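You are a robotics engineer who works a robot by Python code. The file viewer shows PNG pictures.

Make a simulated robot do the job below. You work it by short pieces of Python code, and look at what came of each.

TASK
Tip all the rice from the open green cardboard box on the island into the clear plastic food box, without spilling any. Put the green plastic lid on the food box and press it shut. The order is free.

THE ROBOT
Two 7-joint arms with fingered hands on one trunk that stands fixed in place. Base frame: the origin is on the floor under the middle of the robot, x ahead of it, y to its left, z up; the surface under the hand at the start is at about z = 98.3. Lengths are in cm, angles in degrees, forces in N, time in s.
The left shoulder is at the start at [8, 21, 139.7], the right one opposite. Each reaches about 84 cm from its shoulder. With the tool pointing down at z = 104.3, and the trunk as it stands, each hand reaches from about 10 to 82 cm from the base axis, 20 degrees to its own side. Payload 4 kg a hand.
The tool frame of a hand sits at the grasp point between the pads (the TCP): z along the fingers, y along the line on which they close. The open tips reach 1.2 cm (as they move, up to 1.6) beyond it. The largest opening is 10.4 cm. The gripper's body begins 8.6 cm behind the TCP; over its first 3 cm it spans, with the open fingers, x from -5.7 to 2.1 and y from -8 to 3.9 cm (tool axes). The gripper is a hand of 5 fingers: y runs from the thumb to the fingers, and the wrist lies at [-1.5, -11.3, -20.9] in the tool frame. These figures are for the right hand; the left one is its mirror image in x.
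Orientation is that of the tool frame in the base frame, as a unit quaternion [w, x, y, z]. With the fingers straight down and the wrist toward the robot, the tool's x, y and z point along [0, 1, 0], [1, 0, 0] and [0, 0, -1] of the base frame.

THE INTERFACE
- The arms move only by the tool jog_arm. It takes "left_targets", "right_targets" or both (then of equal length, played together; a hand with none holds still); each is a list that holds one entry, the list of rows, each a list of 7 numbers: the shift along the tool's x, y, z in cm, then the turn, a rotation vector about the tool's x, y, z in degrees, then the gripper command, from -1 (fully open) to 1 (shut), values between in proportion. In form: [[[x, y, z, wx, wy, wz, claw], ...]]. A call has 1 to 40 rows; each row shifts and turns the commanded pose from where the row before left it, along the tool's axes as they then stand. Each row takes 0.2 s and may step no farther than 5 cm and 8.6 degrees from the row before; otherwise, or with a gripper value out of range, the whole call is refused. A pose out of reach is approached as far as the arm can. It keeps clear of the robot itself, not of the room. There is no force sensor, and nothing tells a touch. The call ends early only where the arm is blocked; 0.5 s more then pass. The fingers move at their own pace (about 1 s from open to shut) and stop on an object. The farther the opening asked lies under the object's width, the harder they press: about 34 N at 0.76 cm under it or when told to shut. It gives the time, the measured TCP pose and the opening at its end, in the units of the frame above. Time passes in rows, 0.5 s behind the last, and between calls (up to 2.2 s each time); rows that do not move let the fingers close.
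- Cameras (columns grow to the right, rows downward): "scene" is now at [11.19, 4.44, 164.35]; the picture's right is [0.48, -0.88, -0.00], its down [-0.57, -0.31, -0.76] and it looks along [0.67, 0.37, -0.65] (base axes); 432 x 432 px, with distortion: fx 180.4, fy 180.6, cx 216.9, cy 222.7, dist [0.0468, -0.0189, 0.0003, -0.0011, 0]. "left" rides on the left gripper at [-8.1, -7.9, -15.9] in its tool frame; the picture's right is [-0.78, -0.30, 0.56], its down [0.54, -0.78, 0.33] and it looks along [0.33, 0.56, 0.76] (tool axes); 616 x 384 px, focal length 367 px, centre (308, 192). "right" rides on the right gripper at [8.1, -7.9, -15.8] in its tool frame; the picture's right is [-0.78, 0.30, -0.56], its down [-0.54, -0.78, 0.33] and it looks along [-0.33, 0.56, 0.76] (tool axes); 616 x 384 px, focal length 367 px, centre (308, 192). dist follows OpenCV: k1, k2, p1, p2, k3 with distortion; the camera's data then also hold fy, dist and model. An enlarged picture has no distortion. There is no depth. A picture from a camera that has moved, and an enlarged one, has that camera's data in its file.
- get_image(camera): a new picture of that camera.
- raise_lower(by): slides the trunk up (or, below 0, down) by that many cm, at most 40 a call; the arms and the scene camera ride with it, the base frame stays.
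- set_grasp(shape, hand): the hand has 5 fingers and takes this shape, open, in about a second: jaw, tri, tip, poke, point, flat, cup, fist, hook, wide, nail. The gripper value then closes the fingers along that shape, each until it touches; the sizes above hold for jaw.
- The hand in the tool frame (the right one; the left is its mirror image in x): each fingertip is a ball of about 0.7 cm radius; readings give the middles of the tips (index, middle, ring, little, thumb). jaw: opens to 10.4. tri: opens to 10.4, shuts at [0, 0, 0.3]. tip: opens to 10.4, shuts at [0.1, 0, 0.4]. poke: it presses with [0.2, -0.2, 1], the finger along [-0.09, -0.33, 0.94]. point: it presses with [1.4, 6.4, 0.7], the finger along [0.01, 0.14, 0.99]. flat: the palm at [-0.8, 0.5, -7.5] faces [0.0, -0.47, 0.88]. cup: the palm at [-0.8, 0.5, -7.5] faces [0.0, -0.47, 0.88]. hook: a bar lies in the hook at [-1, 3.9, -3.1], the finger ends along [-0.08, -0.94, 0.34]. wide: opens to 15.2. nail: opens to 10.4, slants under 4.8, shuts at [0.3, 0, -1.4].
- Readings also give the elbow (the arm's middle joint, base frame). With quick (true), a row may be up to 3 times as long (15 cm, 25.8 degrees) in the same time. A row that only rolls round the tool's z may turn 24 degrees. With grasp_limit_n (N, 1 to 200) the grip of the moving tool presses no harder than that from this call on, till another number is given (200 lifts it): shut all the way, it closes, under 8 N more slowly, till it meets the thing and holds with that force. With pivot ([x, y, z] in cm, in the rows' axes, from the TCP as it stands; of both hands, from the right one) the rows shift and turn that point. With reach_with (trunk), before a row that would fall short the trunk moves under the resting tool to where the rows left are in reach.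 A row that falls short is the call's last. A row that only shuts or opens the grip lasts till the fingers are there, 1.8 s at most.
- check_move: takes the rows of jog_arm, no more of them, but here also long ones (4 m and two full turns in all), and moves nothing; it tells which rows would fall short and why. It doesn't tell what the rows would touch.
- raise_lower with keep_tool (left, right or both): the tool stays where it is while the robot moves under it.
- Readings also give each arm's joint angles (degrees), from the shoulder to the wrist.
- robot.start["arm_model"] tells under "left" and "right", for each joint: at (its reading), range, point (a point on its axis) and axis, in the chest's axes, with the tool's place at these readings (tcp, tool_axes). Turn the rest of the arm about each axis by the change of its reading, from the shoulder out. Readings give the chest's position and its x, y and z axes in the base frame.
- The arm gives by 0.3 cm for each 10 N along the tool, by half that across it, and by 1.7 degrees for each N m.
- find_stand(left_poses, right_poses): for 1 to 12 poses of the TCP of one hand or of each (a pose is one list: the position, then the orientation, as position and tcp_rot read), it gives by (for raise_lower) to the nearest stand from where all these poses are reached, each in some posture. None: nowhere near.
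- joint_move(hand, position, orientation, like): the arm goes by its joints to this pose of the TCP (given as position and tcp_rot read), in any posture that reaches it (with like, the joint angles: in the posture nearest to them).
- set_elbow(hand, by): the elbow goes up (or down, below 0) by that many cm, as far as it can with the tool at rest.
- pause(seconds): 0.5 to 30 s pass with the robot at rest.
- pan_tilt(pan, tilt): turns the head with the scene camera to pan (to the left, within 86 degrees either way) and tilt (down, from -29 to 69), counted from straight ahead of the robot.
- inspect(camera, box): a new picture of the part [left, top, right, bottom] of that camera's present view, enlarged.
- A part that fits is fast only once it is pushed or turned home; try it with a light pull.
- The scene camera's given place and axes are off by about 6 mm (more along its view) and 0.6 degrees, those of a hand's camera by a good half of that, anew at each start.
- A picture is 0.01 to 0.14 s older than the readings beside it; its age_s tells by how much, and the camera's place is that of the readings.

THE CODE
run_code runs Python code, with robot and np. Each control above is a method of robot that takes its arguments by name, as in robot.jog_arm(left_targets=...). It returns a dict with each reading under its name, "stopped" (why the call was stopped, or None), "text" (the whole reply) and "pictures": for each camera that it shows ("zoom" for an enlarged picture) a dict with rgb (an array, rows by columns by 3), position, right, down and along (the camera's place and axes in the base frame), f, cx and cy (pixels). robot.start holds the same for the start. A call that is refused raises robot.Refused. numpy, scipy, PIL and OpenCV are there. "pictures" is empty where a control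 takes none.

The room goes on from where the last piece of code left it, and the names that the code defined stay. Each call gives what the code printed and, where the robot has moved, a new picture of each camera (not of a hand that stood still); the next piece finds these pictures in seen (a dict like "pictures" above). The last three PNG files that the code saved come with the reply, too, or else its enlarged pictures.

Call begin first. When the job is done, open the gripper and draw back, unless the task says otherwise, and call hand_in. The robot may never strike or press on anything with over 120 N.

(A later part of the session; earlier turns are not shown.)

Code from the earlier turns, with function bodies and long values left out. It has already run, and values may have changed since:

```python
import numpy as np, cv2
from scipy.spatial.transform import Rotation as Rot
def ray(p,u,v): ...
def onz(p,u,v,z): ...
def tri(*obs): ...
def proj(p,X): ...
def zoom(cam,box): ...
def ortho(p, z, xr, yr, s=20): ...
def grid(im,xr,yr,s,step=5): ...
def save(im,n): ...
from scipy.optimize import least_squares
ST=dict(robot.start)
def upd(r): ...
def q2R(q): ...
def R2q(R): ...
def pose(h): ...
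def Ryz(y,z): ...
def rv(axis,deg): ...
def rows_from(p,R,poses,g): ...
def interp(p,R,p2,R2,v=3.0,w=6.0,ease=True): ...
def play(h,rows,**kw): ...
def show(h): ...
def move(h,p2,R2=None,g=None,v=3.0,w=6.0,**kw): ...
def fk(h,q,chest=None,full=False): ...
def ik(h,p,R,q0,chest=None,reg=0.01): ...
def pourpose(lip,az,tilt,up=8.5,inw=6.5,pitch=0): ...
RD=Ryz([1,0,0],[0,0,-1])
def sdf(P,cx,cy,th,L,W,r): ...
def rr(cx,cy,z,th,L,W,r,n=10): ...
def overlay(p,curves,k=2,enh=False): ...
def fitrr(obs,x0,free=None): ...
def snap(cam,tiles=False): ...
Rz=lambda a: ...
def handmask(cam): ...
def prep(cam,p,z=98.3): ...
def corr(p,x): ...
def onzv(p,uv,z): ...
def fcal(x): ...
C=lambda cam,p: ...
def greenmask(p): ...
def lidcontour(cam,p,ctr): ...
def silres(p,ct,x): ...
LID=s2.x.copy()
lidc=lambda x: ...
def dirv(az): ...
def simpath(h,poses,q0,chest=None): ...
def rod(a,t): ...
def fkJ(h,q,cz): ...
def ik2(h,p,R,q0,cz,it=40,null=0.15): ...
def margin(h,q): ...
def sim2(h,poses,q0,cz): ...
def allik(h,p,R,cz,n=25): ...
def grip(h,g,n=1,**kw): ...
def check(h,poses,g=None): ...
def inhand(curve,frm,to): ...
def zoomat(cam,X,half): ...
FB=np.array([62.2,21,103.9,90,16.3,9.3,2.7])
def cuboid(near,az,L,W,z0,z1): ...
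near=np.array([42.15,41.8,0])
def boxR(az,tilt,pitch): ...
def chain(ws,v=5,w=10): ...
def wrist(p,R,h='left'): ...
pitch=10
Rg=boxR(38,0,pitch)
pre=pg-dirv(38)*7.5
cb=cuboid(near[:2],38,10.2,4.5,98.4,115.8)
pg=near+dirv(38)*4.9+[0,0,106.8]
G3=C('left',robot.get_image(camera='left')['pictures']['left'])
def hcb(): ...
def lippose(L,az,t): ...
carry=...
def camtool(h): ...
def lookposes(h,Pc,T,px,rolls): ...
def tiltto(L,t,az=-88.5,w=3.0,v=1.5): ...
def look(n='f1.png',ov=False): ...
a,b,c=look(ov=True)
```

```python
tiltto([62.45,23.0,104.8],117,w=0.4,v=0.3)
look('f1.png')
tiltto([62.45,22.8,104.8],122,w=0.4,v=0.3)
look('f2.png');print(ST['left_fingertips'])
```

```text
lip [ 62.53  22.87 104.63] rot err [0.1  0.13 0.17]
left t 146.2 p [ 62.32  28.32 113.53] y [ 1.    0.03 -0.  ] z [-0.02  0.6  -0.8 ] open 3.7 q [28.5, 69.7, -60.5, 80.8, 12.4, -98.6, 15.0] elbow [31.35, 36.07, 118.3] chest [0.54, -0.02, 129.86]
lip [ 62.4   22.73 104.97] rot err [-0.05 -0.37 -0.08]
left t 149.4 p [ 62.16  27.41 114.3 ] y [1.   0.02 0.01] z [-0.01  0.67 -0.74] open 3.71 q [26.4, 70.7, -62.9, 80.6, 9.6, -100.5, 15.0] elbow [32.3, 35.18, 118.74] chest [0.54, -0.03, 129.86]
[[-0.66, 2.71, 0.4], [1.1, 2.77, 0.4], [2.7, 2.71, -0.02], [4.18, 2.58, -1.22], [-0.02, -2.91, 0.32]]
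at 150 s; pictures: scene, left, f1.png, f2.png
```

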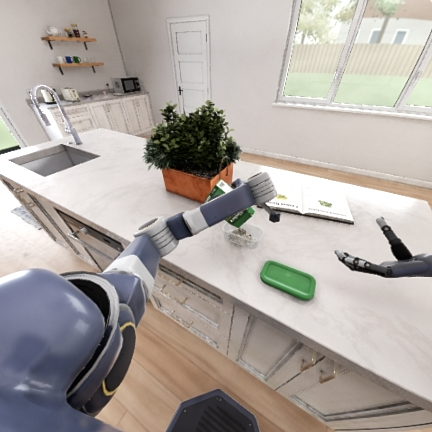

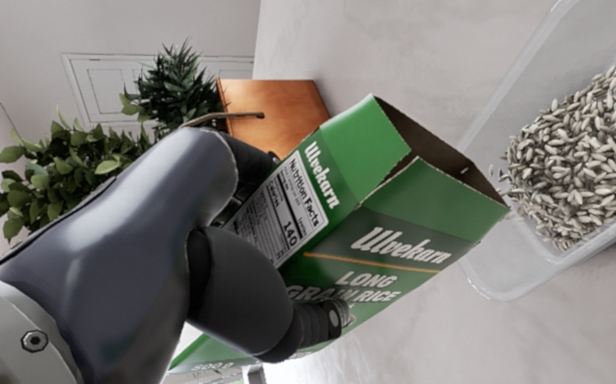

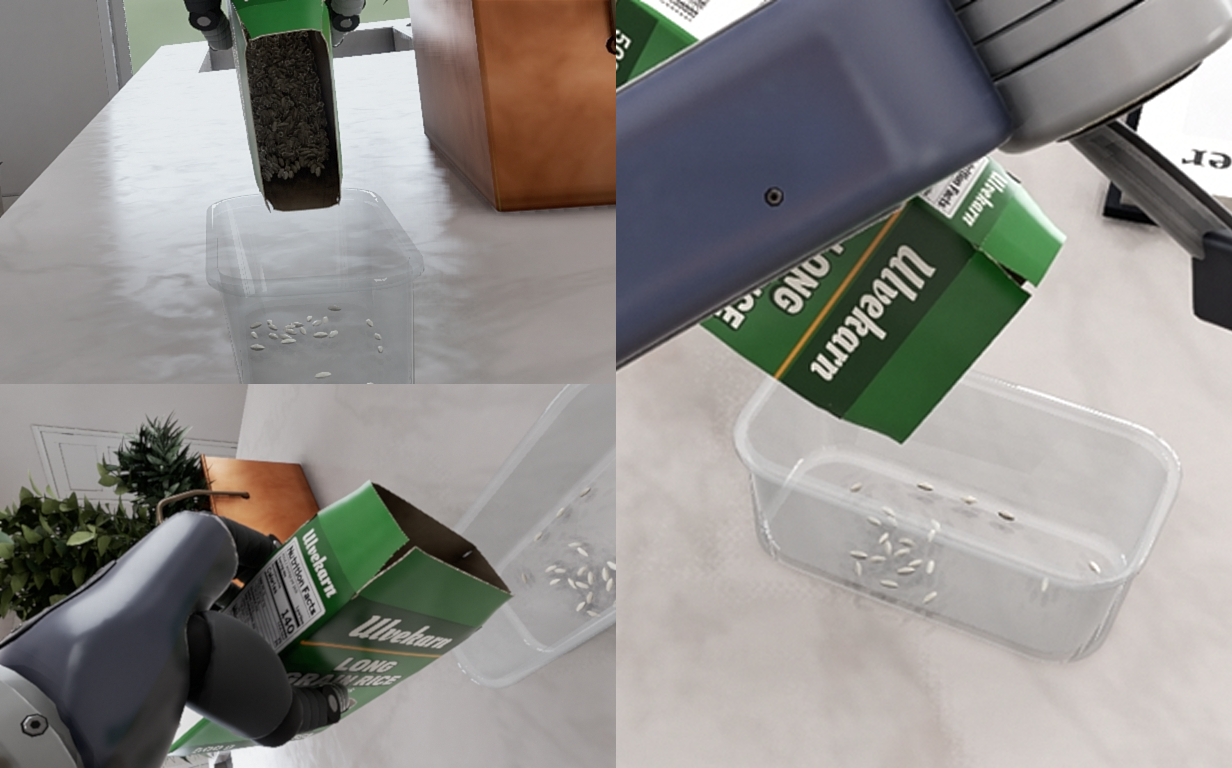

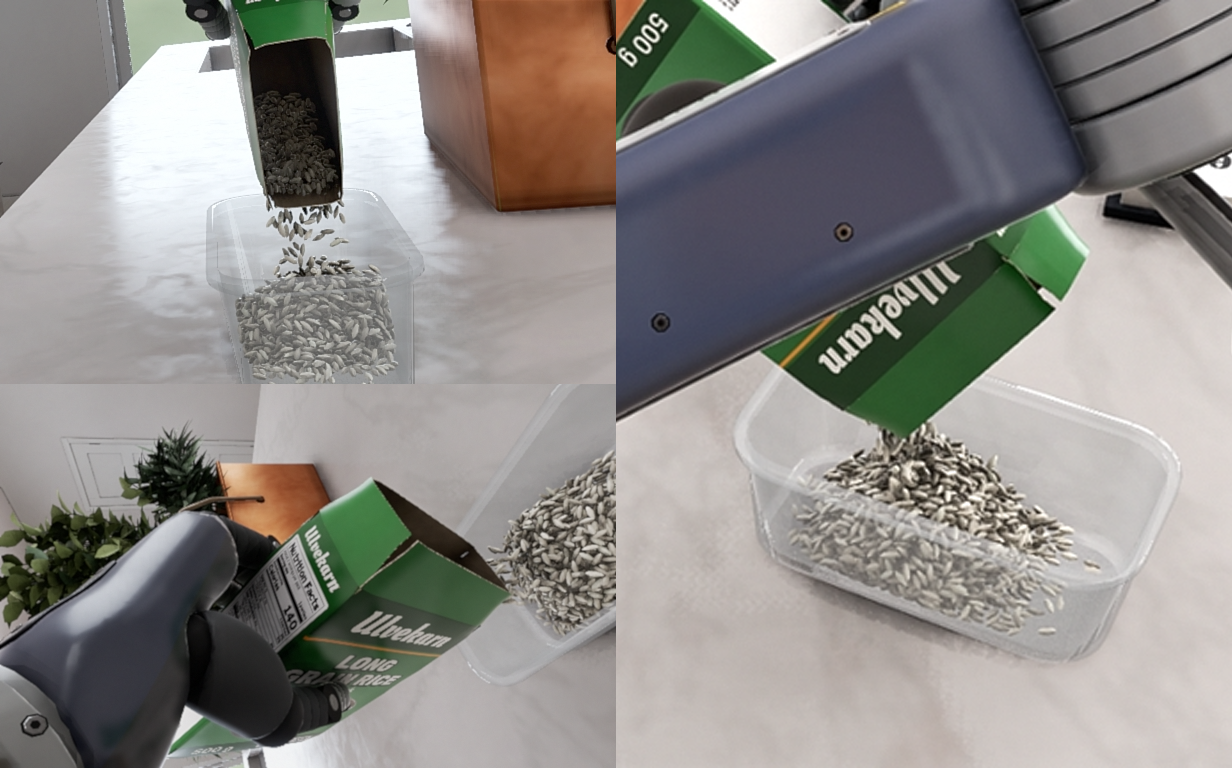

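```python
tiltto([62.4,20.3,104.9],123,w=0.4,v=0.5)
look('f1.png')
tiltto([62.4,19.8,104.9],128,w=0.5,v=0.3)
look('f2.png');print(ST['left_fingertips'])
```

```text
lip [ 62.55  20.41 104.96] rot err [-0.18  0.19 -0.21]
left t 152.4 p [ 62.41  24.95 114.36] y [ 1.    0.02 -0.  ] z [-0.02  0.68 -0.73] open 3.71 q [22.0, 71.4, -63.3, 78.5, 8.9, -102.7, 16.3] elbow [33.3, 33.25, 119.47] chest [0.53, -0.04, 129.86]
lip [ 62.12  19.79 104.92] rot err [0.13 0.37 0.26]
left t 155.1 p [ 62.    23.44 114.7 ] y [ 1.    0.03 -0.01] z [-0.03  0.74 -0.67] open 3.71 q [18.3, 72.4, -66.1, 76.6, 5.8, -105.3, 16.7] elbow [34.31, 31.73, 119.87] chest [0.53, -0.05, 129.86]
[[-0.66, 2.71, 0.4], [1.1, 2.77, 0.4], [2.7, 2.71, -0.02], [4.18, 2.58, -1.22], [-0.02, -2.91, 0.32]]
at 155 s; pictures: scene, left, f1.png, f2.png
```

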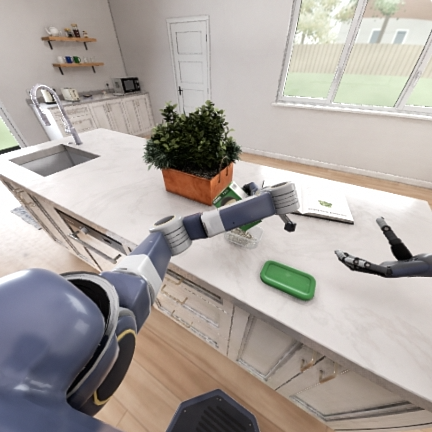

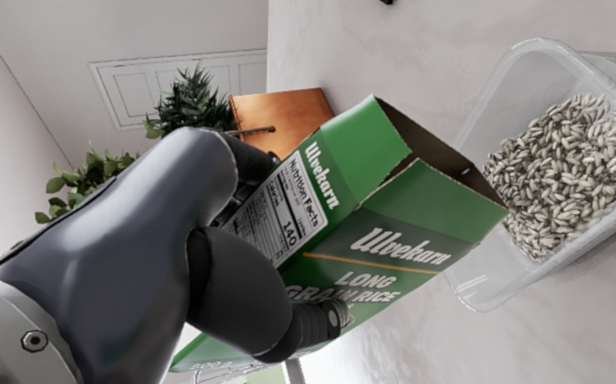

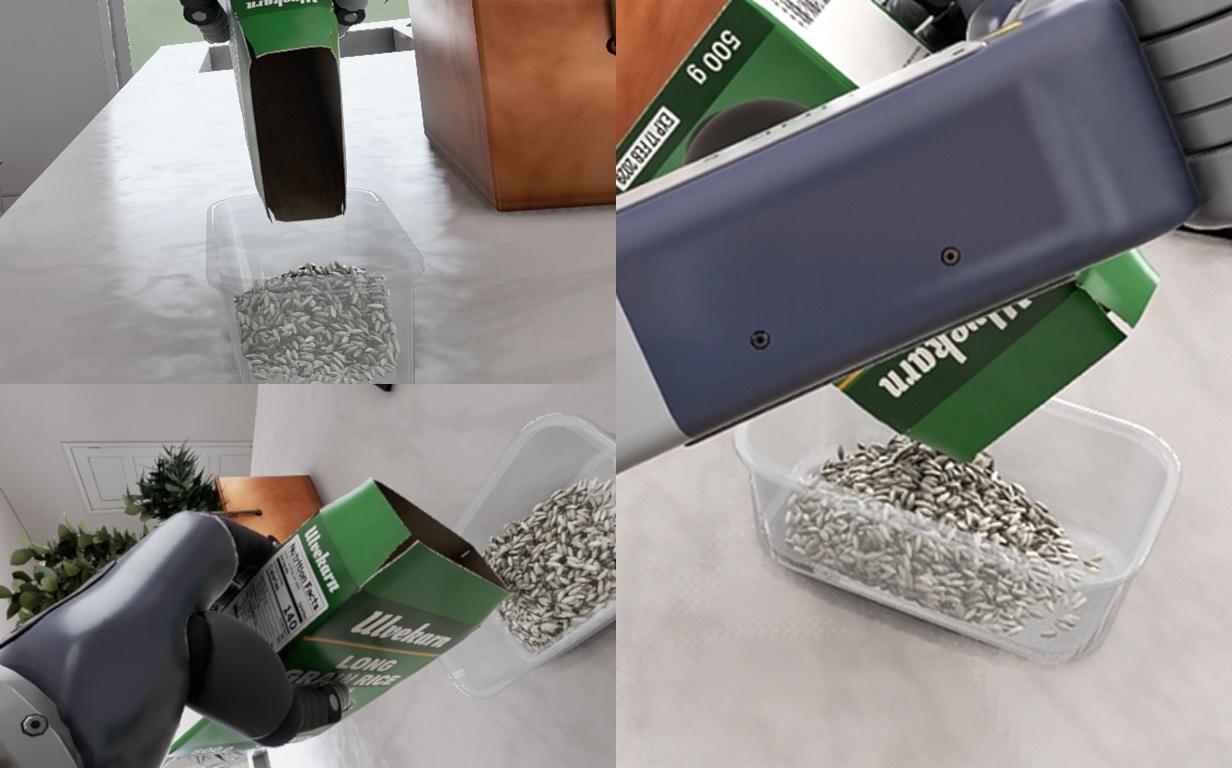

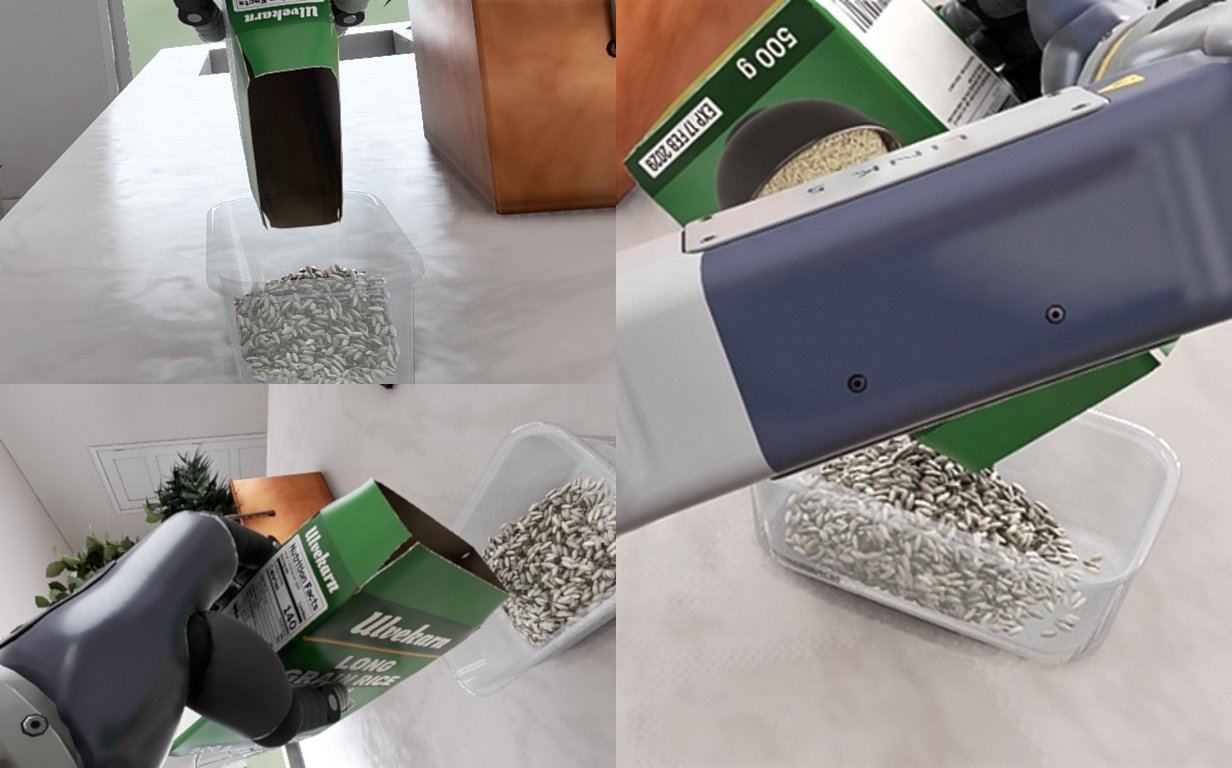

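```python
tiltto([62.4,22.5,105.3],142,w=1.5,v=0.5)
upd(robot.pause(seconds=1.5))
look('f1.png')
tiltto([62.3,22.5,107.5],110,w=4,v=1)
tiltto([62.2,22.5,112],86,w=4,v=1)
p,R=pose('left')
a=zoomat('right',p+R@np.array([-9,0,-1.5]),85)
g=(255*(a['rgb']/255.)**0.45).astype(np.uint8)[::-1,::-1]
save(cv2.resize(g,None,fx=2,fy=2,interpolation=cv2.INTER_CUBIC),'f2.png')
```

```text
lip [ 62.58  22.43 105.32] rot err [ 0.17 -0.32  0.29]
left t 157.9 p [ 62.42  23.6  115.69] y [1.   0.03 0.01] z [-0.03  0.88 -0.47] open 3.71 q [15.4, 74.3, -75.0, 72.8, 0.2, -107.1, 14.9] elbow [35.02, 30.86, 121.66] chest [0.48, -0.07, 130.11]
lip [ 62.24  22.58 107.41] rot err [-0.18 -0.05 -0.09]
left t 162.1 p [ 62.01  29.12 115.54] y [1.   0.02 0.  ] z [-0.01  0.5  -0.87] open 3.69 q [30.7, 70.9, -54.4, 81.8, 18.1, -98.7, 13.1] elbow [31.36, 36.76, 119.11] chest [0.48, -0.05, 129.89]
lip [ 62.03  22.56 112.06] rot err [ 0.08  0.01 -0.2 ]
left t 164.1 p [ 61.75  31.82 116.87] y [ 1.    0.02 -0.  ] z [-0.    0.11 -0.99] open 3.7 q [36.4, 69.0, -38.0, 78.2, 33.9, -95.2, 8.9] elbow [29.31, 38.06, 117.61] chest [0.47, -0.02, 129.89]
at 164 s; pictures: scene, left, f1.png, f2.png
```

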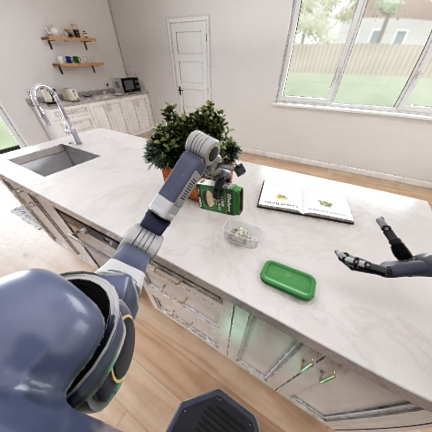

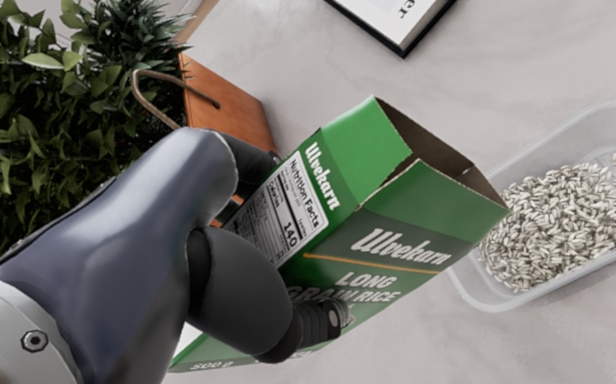

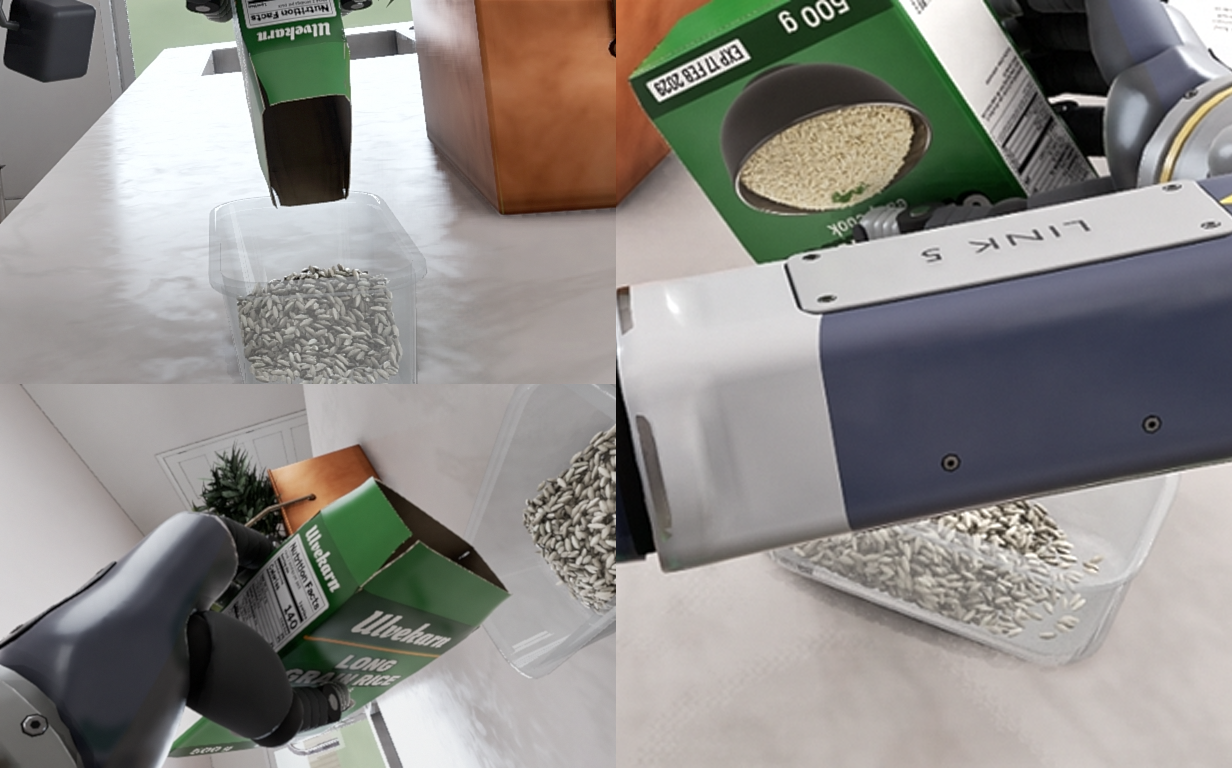

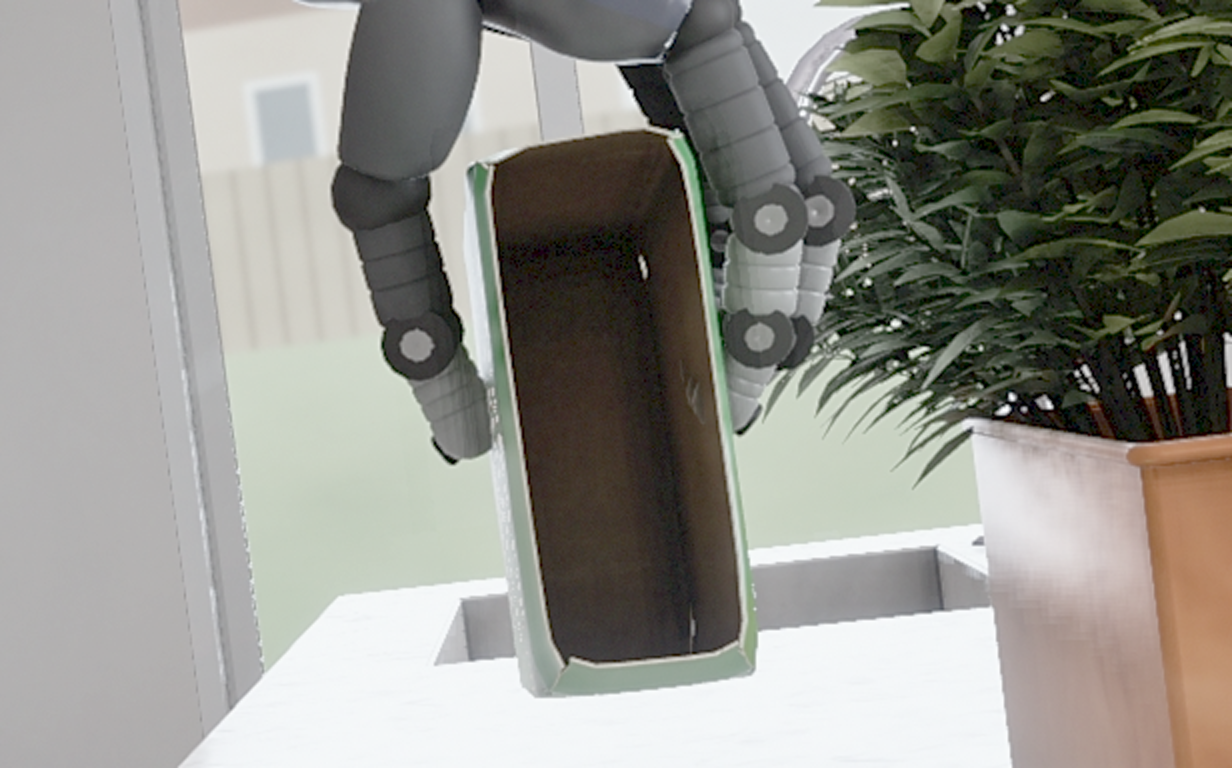

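```python
move('right',[46,-25,122],RD,v=4,w=8)
for p_,R_ in carry[::-1]:
    r=move('left',p_,R_,v=2.5,w=6)
    if r['stopped'] or np.linalg.norm(pose('left')[0]-np.array(p_))>1: break
move('left',pg+[0,0,9],Rg,v=2.5,w=6)
move('left',pg+[0,0,3],Rg,v=2,w=6)
G7=C('left',robot.get_image(camera='left')['pictures']['left'])
sift=cv2.SIFT_create(contrastThreshold=0.02)
def feats(p,poly):
    im=cv2.resize(cv2.cvtColor(p['rgb'],cv2.COLOR_RGB2GRAY),None,fx=2,fy=2,interpolation=cv2.INTER_CUBIC)
    m=np.zeros(im.shape,np.uint8);cv2.fillPoly(m,[np.array(poly)*2],255);return sift.detectAndCompute(im,m)
poly=[(320,120),(385,90),(520,215),(370,320),(355,290),(290,290),(245,225),(290,160)]
k1,d1=feats(G3,poly);k2,d2=feats(G7,poly)
ms=[m for m,n in cv2.BFMatcher().knnMatch(d1,d2,k=2) if m.distance<0.75*n.distance]
u1=np.array([k1[m.queryIdx].pt for m in ms])/2-0.25;u2=np.array([k2[m.trainIdx].pt for m in ms])/2-0.25
d=dirv(38);n=dirv(128);X=[]
for u in u1:
    o,rr_=ray(G3,*u)
    t1=((near-o)@d)/(rr_@d);t2=((near-n*2.1-o)@n)/(rr_@n)
    X.append(o+rr_*max(t1,t2))
X=np.array(X);c0=near+d*5.1+[0,0,98.4]
def fpose(x): return (proj(G7,(X-c0)@Rot.from_rotvec(np.radians(x[3:])).as_matrix().T+c0+x[:3])-u2).ravel()
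s3=least_squares(fpose,[0,0,3,0,0,0],loss='soft_l1',f_scale=0.5);print(len(ms),s3.x,np.median(abs(s3.fun)))
```

```text
err [ 0.05 -0.02 -0.08] [ 0.08 -0.08  0.  ]
right t 169.2 p [ 46.05 -25.02 121.92] y [ 1. -0.  0.] z [ 0.  0. -1.] open 10.38 q [68.6, 98.1, -64.2, 112.8, -98.9, 84.3, -134.2] elbow [17.28, -49.46, 133.3] chest [0.33, -0.04, 129.94]
err [ 0.13  0.07 -0.15] [-0.08  0.02  0.  ]
left t 171.5 p [ 62.18  33.89 113.29] y [ 1.    0.02 -0.  ] z [ 0.01 -0.5  -0.87] open 3.69 q [41.0, 61.0, -21.2, 63.7, 56.1, -88.3, 1.9] elbow [26.5, 38.12, 113.57] chest [0.34, -0.01, 129.97]
err [-0.1  -0.12  0.05] [0.01 0.01 0.2 ]
left t 173.3 p [ 60.9   31.88 117.05] y [ 0.9   0.43 -0.  ] z [ 0.3  -0.64 -0.71] open 3.69 q [41.0, 49.7, -16.5, 85.8, 46.6, -84.1, 33.2] elbow [23.84, 35.43, 109.24] chest [0.32, -0.02, 129.97]
err [ 0.11 -0.01  0.01] [ 0.13  0.11 -0.3 ]
left t 175.5 p [ 60.11  30.99 119.01] y [0.5  0.86 0.  ] z [ 0.73 -0.43 -0.53] open 3.7 q [32.6, 35.4, -18.6, 108.9, 9.9, -77.0, 74.3] elbow [20.95, 30.16, 104.19] chest [0.3, -0.06, 129.93]
err [0.01 0.02 0.01] [-0.09 -0.23  0.15]
left t 177.8 p [ 56.01  36.02 119.01] y [-0.18  0.98 -0.  ] z [ 0.93  0.17 -0.34] open 3.72 q [20.1, 26.0, -23.3, 111.9, -43.2, -81.6, 116.0] elbow [18.58, 25.75, 102.32] chest [0.29, -0.09, 129.97]
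err [ 0.05  0.13 -0.05] [0.03 0.23 0.19]
left t 179.7 p [ 46.06  44.95 115.75] y [-0.62  0.79  0.  ] z [ 0.77  0.61 -0.18] open 3.72 q [22.9, 12.9, -21.2, 110.5, -70.3, -83.0, 139.5] elbow [12.33, 23.63, 100.21] chest [0.34, -0.03, 129.87]
err [ 0.03 -0.24  0.05] [0.03 0.23 0.19]
left t 181.1 p [ 46.04  44.58 109.85] y [-0.62  0.79  0.  ] z [ 0.77  0.61 -0.18] open 3.72 q [23.4, 5.9, -20.9, 104.6, -74.4, -77.8, 151.1] elbow [8.83, 22.08, 100.08] chest [0.32, -0.04, 129.88]
403 [ 0.51 -0.17  2.83 -1.1  -2.34  1.05] 0.26119988850507525
at 181 s; pictures: scene, right, left
```

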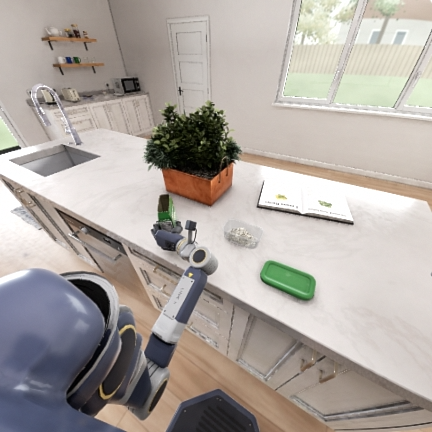

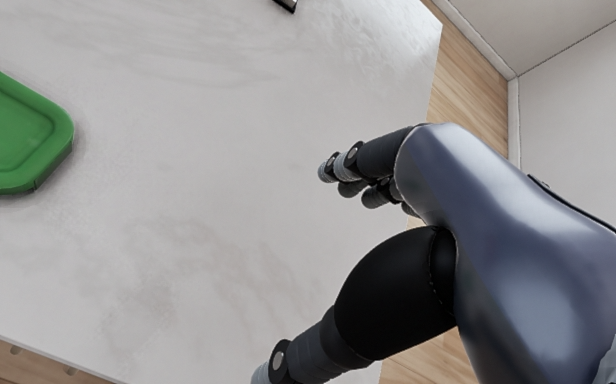

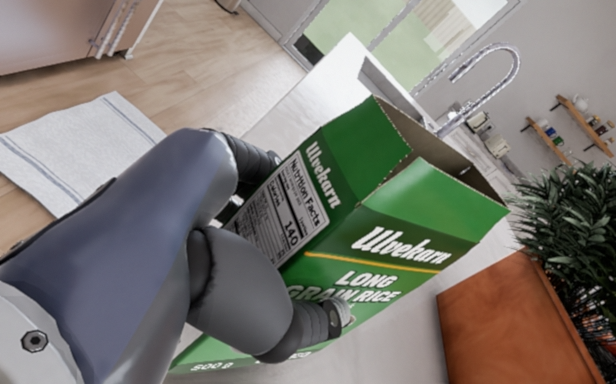

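```python
Rb=Rot.from_rotvec(np.radians(s3.x[3:])).as_matrix();p,R=pose('left')
pS=Rb.T@(p-c0-s3.x[:3])+c0;RS=Rb.T@R;print(pS)
move('left',pS+[0,0,0.8],RS,v=1,w=1.5)
move('left',pS+[0,0,-0.05],RS,v=0.4)
G8=C('left',robot.get_image(camera='left')['pictures']['left'])
gs=np.linspace(0.27,0.0,7)
play('left',[[0,0,0,0,0,0,float(g)] for g in gs]);print(ST['left_opening'],ST['left_fingertips'])
grip('left',-0.3);grip('left',-1)
G9=C('left',robot.get_image(camera='left')['pictures']['left'])
save(np.hstack([overlay(G8,cb,1),overlay(G9,cb,1)]),'f1.png')
```

```text
[ 45.88  44.59 107.03]
err [-0.12  0.21 -0.09] [ 0.15 -0.39 -0.33]
left t 182.4 p [ 45.76  44.8  107.74] y [-0.6   0.8   0.04] z [ 0.78  0.59 -0.19] open 3.72 q [24.0, 3.0, -20.5, 102.9, -76.3, -74.2, 152.9] elbow [7.39, 21.23, 99.73] chest [0.31, -0.04, 129.87]
err [ 0.09 -0.1   0.13] [-0.12  0.04  0.03]
left t 183.2 p [ 45.97  44.49 107.11] y [-0.6   0.8   0.04] z [ 0.78  0.6  -0.2 ] open 3.72 q [23.6, 3.3, -20.7, 101.5, -76.5, -75.2, 153.9] elbow [7.69, 21.9, 99.7] chest [0.34, -0.04, 129.87]
5.26 [[-0.57, 3.32, 0.42], [1.17, 3.31, 0.44], [2.67, 3.25, 0.05], [4.16, 3.57, -1.11], [-0.08, -3.5, 0.33]]
left g -0.3 open 6.56 [[-0.58, 4.15, 0.43], [1.14, 4.12, 0.45], [2.7, 4.07, -0.02], [4.2, 4.51, -1.29], [0.04, -4.13, 0.28]]
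left g -1 open 10.43 [[-0.58, 5.95, 0.32], [1.11, 5.99, 0.33], [2.77, 5.91, 0.13], [4.34, 5.68, -1.87], [0.04, -5.86, 0.19]]
at 187 s; pictures: scene, left, f1.png
```

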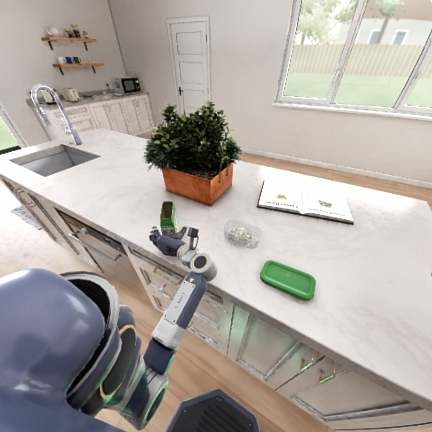

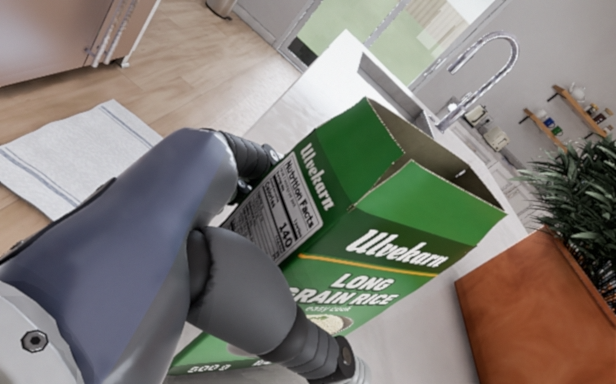

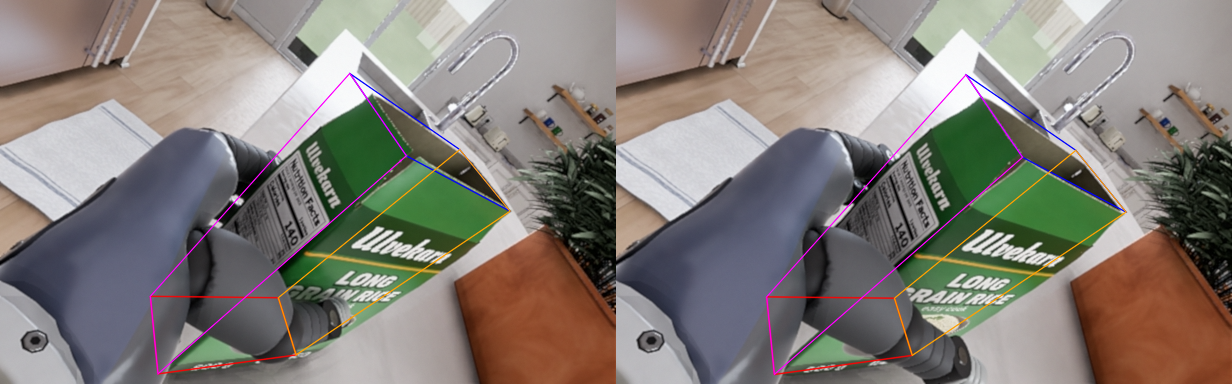

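```python
move('left',pg-dirv(38)*4+[0,0,0.6],Rg,v=1.5)
move('left',pre+[0,0,3],Rg,v=2)
move('left',pre+[0,0,13],Rg,v=2.5)
move('left',pre+[0,-1,17.5],boxR(34,3,pitch),v=2.5)
move('left',[47,32,125],boxR(20,10,pitch),v=2.5,w=5)
move('left',[56,31,123],boxR(-25,25,pitch),v=3,w=6)
check('left',[([54,30,126],RD),([46,48,128],RD)])
```

```text
err [ 0.08 -0.1  -0.12] [ 0.27 -0.05 -0.17]
left t 188.3 p [ 42.94  42.25 107.28] y [-0.61  0.79  0.  ] z [ 0.78  0.6  -0.17] open 10.34 q [22.0, -3.1, -21.9, 107.3, -79.6, -77.3, 157.2] elbow [4.37, 20.61, 100.06] chest [0.29, -0.06, 129.88]
err [-0.18  0.1   0.23] [-0.21  0.04 -0.4 ]
left t 189.7 p [ 40.    40.36 110.03] y [-0.61  0.79 -0.  ] z [ 0.78  0.6  -0.18] open 10.34 q [19.9, -6.8, -23.8, 115.5, -81.2, -81.5, 153.1] elbow [2.43, 19.75, 100.58] chest [0.29, -0.06, 129.87]
err [ 0.1  -0.12 -0.26] [-0.09  0.09  0.18]
left t 191.4 p [ 40.28  40.14 119.54] y [-0.62  0.79 -0.  ] z [ 0.77  0.61 -0.18] open 10.34 q [17.2, 9.1, -25.3, 124.9, -76.7, -93.3, 131.0] elbow [10.67, 22.73, 100.04] chest [0.31, -0.05, 129.87]
err [0.05 0.13 0.09] [ 0.39  0.02 -0.11]
left t 192.9 p [ 40.23  39.39 124.39] y [-0.56  0.83  0.01] z [ 0.81  0.54 -0.22] open 10.34 q [18.3, 20.6, -27.6, 130.5, -70.8, -100.9, 114.9] elbow [16.04, 24.67, 101.26] chest [0.32, -0.05, 129.82]
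err [0.09 0.01 0.01] [ 0.08 -0.21  0.42]
left t 194.7 p [ 47.09  32.01 125.01] y [-0.35  0.94  0.  ] z [ 0.88  0.33 -0.34] open 10.34 q [2.6, 32.1, -20.4, 123.7, -63.4, -106.1, 106.9] elbow [22.36, 22.23, 103.35] chest [0.3, -0.13, 129.86]
err [ 0.   -0.02 -0.01] [-0.18  0.12 -0.37]
left t 197.1 p [ 56.    30.98 122.99] y [ 0.43  0.9  -0.  ] z [ 0.74 -0.35 -0.57] open 10.34 q [18.4, 39.9, -3.0, 117.1, -0.1, -94.4, 69.5] elbow [24.78, 26.78, 105.45] chest [0.32, -0.11, 129.86]
every row is in reach
left fingertips at the last pose, as now bent (base frame): [[51.6, 47.4, 127.7], [51.7, 49.1, 127.6], [51.7, 50.8, 127.9], [51.5, 52.3, 129.9], [39.9, 47.9, 127.8]]
at 197 s; pictures: scene, left
```

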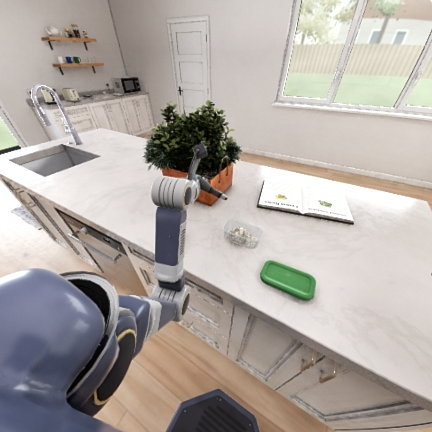

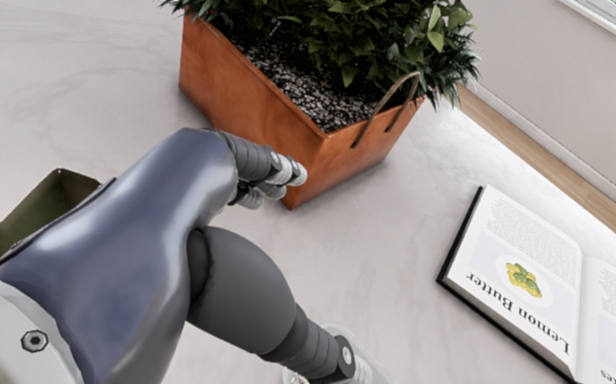

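```python
move('left',[56,31,123],boxR(-50,42,pitch),v=3,w=6)
upd(robot.set_elbow(hand='left',by=16));show('left')
move('left',[54,30,126],RD,v=3,w=6)
H1=zoomat('left',[62.3,21.2,102],190);save(cv2.resize(H1['rgb'],None,fx=2,fy=2,interpolation=cv2.INTER_CUBIC),'f1.png')
move('left',[51,52,130],RD,v=3,w=6)
H2=zoomat('left',[46.2,45,108],100);g=(255*(H2['rgb']/255.)**0.55).astype(np.uint8);save(cv2.resize(g,None,fx=2,fy=2,interpolation=cv2.INTER_CUBIC),'f2.png')
```

```text
err [0.   0.03 0.04] [-0.49 -0.12  0.32]
left t 199.3 p [ 56.    31.03 123.04] y [ 0.76  0.65 -0.  ] z [ 0.4  -0.48 -0.78] open 10.34 q [26.6, 53.0, -2.7, 103.7, 21.0, -106.6, 45.1] elbow [28.27, 31.05, 110.56] chest [0.3, -0.05, 130.02]
left t 201.6 p [ 55.84  30.93 123.07] y [0.76 0.64 0.  ] z [ 0.4  -0.47 -0.79] open 10.34 q [-24.4, 85.8, 66.7, 103.8, -41.3, -95.8, -11.9] elbow [34.43, 6.87, 126.65] chest [0.5, -0.06, 129.67]
err [ 0.06  0.01 -0.05] [-0.24 -0.24  0.16]
left t 204.9 p [ 54.06  30.01 125.95] y [1. 0. 0.] z [ 0. -0. -1.] open 10.34 q [-24.5, 95.8, 58.5, 89.2, -61.0, -102.8, -54.1] elbow [34.51, 7.29, 131.64] chest [0.39, -0.08, 129.38]
err [0.11 0.03 0.01] [-0.16  0.16  0.16]
left t 207.5 p [ 51.11  52.03 130.01] y [ 1.  0. -0.] z [-0. -0. -1.] open 10.34 q [14.7, 108.0, 71.0, 60.0, -59.7, -103.8, -66.3] elbow [36.46, 26.3, 138.64] chest [0.3, 0.0, 129.89]
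at 207 s; pictures: scene, left, f1.png, f2.png
```

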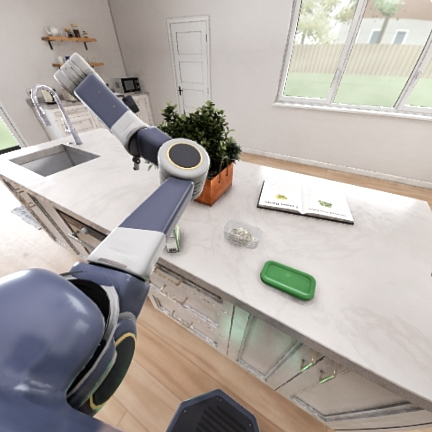

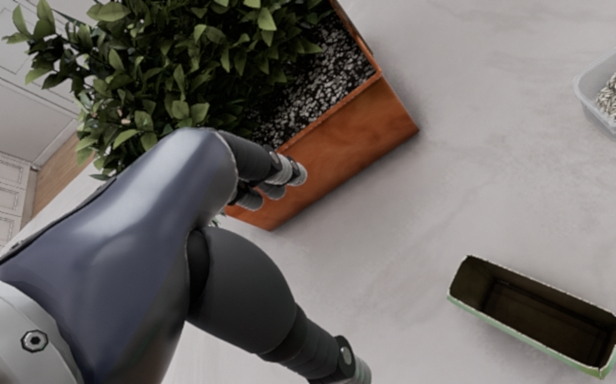

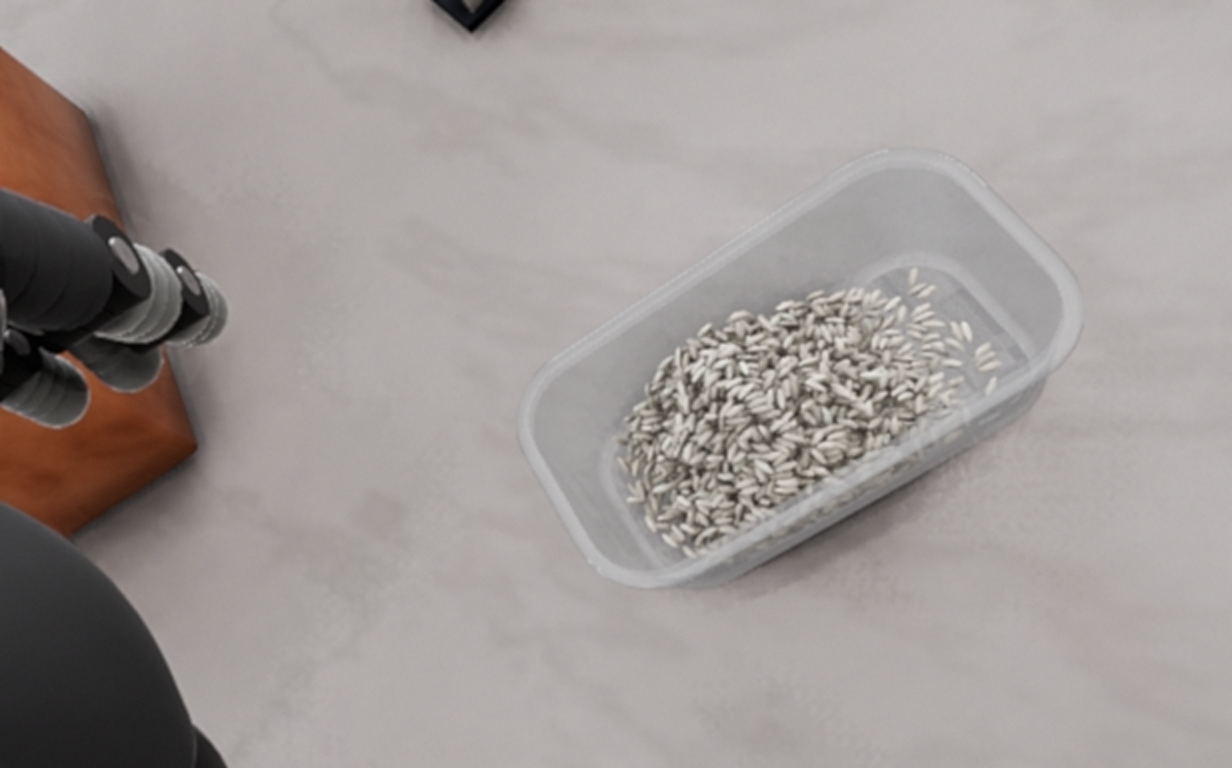

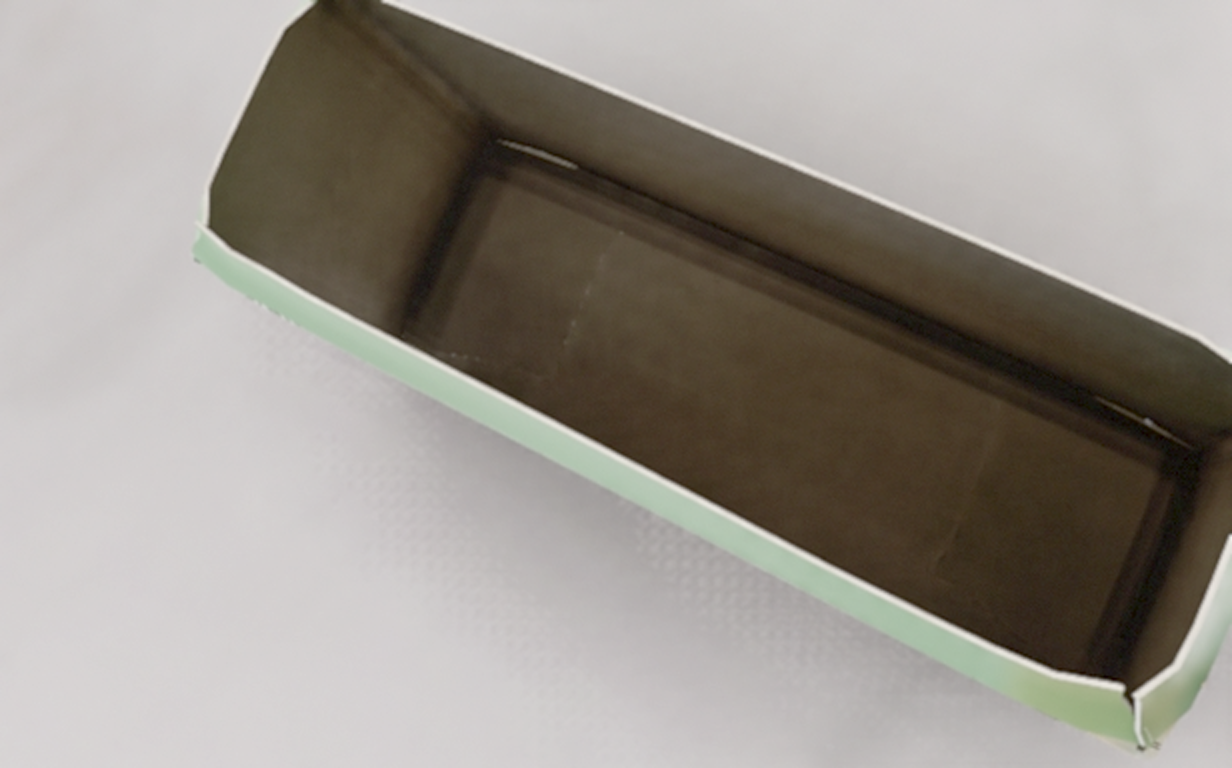

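```python
move('left',[55,28,124],RD,v=3,w=6)
move('left',[56,26,123],boxR(-50,42,pitch),v=3,w=6)
upd(robot.set_elbow(hand='left',by=-25));show('left')
move('left',[58,14,123],boxR(-60,42,pitch),v=3,w=6)
```

```text
err [-0.12  0.02 -0.11] [ 0.16  0.   -0.32]
left t 210.1 p [ 54.88  28.02 123.89] y [ 1.   -0.01 -0.  ] z [ 0.  0. -1.] open 10.34 q [-29.5, 94.1, 62.4, 91.2, -62.1, -97.7, -53.9] elbow [33.15, 4.63, 131.22] chest [0.36, -0.13, 130.09]
err [-0.11 -0.11  0.05] [ 0.31 -0.05 -0.34]
left t 212.9 p [ 55.89  25.89 123.05] y [0.77 0.64 0.  ] z [ 0.39 -0.47 -0.79] open 10.34 q [-38.2, 97.0, 75.1, 107.4, -53.6, -82.9, -16.4] elbow [30.16, 1.13, 133.0] chest [0.25, -0.27, 129.67]
left t 215.1 p [ 55.92  25.93 123.  ] y [0.77 0.64 0.  ] z [ 0.39 -0.47 -0.79] open 10.34 q [4.9, 53.6, 13.2, 107.2, 2.8, -110.5, 37.3] elbow [30.77, 22.58, 110.09] chest [0.38, -0.06, 129.62]
err [0.12 0.09 0.01] [-0.19 -0.01  0.06]
left t 217.0 p [ 58.12  14.09 123.01] y [ 0.87  0.5  -0.  ] z [ 0.31 -0.54 -0.79] open 10.34 q [-6.9, 54.3, 7.9, 103.2, 1.5, -106.7, 43.7] elbow [31.13, 17.76, 110.44] chest [0.4, -0.09, 129.62]
at 217 s; pictures: scene, left
```

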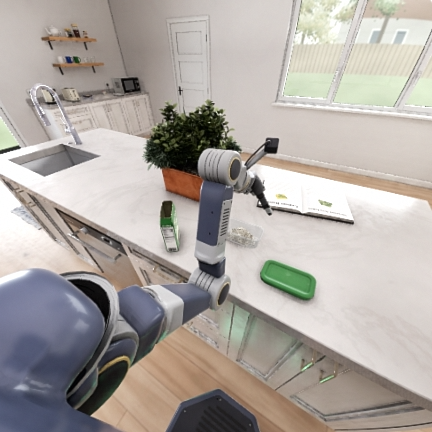

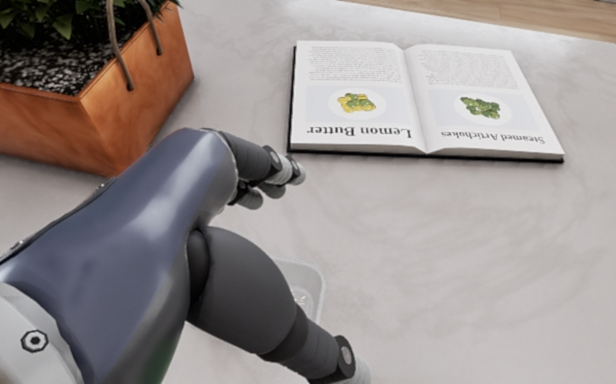

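```python
q,e,P=ik2('left',np.array([55,14,124.]),RD,np.array([45,95,-75,95,70,-85,45.]),130,it=26);print(q,e,P[3])
q0=np.array(ST['left_joint angles'])
for t in np.linspace(0,1,6):
    p_,R_,J,P=fkJ('left',q0+(q-q0)*t,130);print(p_.round(),P[3].round(),P[5].round())
try:
    r=upd(robot.joint_move(hand='left',position=[55.,14.,124.],orientation=R2q(RD),like=[float(x) for x in q]))
except robot.Refused as ex: print(ex)
show('left')
```

```text
[ 37.82 101.04 -69.54  91.49  71.77 -88.23  52.87] 0.0118280915245828 [ 30.2   40.58 135.17]
[ 58.  14. 124.] [ 31.  18. 111.] [ 41.  21. 139.]
[ 58.  10. 131.] [ 34.  22. 115.] [ 40.  19. 144.]
[ 57.   7. 134.] [ 36.  27. 120.] [ 39.  16. 147.]
[ 56.   6. 133.] [ 35.  32. 125.] [ 40.  14. 148.]
[ 56.   8. 129.] [ 34.  37. 130.] [ 41.  14. 147.]
[ 55.  14. 124.] [ 30.  41. 135.] [ 44.  16. 145.]
left t 220.1 p [ 55.    14.15 124.01] y [ 1. -0.  0.] z [ 0. -0. -1.] open 10.34 q [37.0, 98.2, -66.0, 92.2, 68.7, -91.6, 51.8] elbow [30.8, 40.52, 133.35] chest [0.39, 0.03, 129.94]
at 220 s; pictures: scene, left
```

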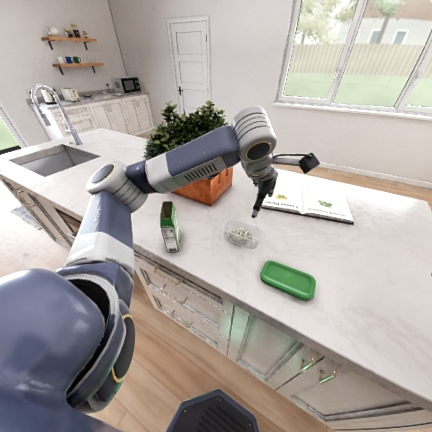

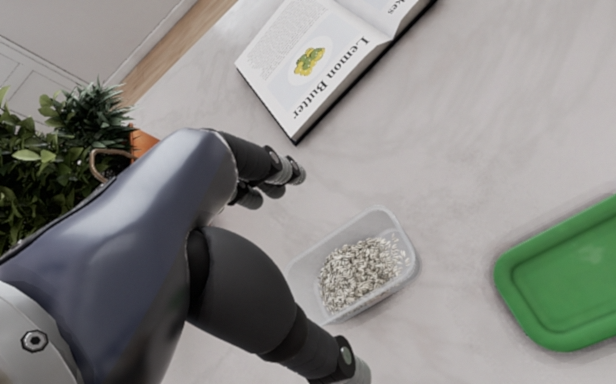

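```python
J1=zoomat('left',[62.3,21.2,103],90)
move('left',[57,27,117],RD,v=3);J2=zoomat('left',[62.3,21.2,103],150)
move('left',[58,36,118],Rz(-35)@RD,v=3);J3=zoomat('left',[62.3,21.2,103],130)
p,R=lookposes('right',[56,-40,108],[56,10,101],(190,130),[45])[0];print(p,R[:,1],R[:,2],wrist(p,R,'right'))
check('right',[(p+[0,0,8],R),(p,R)])
move('right',p+[0,0,8],R,v=4,w=8);move('right',p,R,v=3)
J4=zoomat('right',[52,-2,99.5],90);J5=zoomat('right',[62.3,19,101.5],60)
save(overlay(J4,lidc(LID))[::-1,::-1].copy(),'f1.png');save(overlay(J5,[rr(*FB)])[::-1,::-1].copy(),'f2.png')
save(np.vstack([np.hstack([J1['rgb'],J2['rgb']]),np.hstack([J3['rgb'],H1['rgb']])]),'f3.png')
```

```text
err [ 0.05 -0.2  -0.2 ] [-0.08  0.08  0.16]
left t 221.9 p [ 57.05  26.8  116.8 ] y [ 1.  0. -0.] z [-0. -0. -1.] open 10.34 q [54.6, 87.5, -69.3, 91.5, 66.6, -80.0, 34.3] elbow [23.95, 46.91, 127.36] chest [0.34, -0.07, 129.31]
err [-0.12 -0.01  0.19] [ 0.26 -0.25  0.03]
left t 223.9 p [ 57.88  35.99 118.19] y [ 0.82 -0.57  0.  ] z [ 0.  0. -1.] open 10.34 q [58.2, 84.2, -60.4, 67.2, 90.2, -82.0, -28.9] elbow [22.35, 47.14, 126.2] chest [0.3, 0.02, 130.34]
[ 51.82 -21.68 112.84] [-0.59  0.47 -0.65] [0.39 0.88 0.28] [ 49.31 -45.2  115.53]
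every row is in reach
right fingertips at the last pose, as now bent (base frame): [[48.9, -18.7, 108.7], [47.6, -18.4, 109.9], [46.3, -18.6, 111.0], [44.6, -20.2, 111.6], [55.3, -24.3, 116.8]]
err [-0.04  0.02 -0.15] [ 0.32  0.01 -0.16]
right t 229.2 p [ 51.78 -21.66 120.69] y [-0.59  0.47 -0.65] z [0.39 0.88 0.28] open 10.38 q [63.9, 75.1, -81.2, 66.8, -26.8, 91.3, -42.7] elbow [18.76, -47.44, 121.87] chest [0.33, -0.07, 129.93]
err [0.09 0.02 0.11] [-0.2  -0.04 -0.33]
right t 230.6 p [ 51.91 -21.66 112.95] y [-0.59  0.47 -0.66] z [0.4  0.88 0.27] open 10.38 q [62.5, 67.8, -84.8, 61.1, -32.4, 92.4, -51.6] elbow [19.09, -46.45, 118.56] chest [0.35, -0.06, 129.93]
at 231 s; pictures: scene, right, left, f1.png, f2.png, f3.png
```

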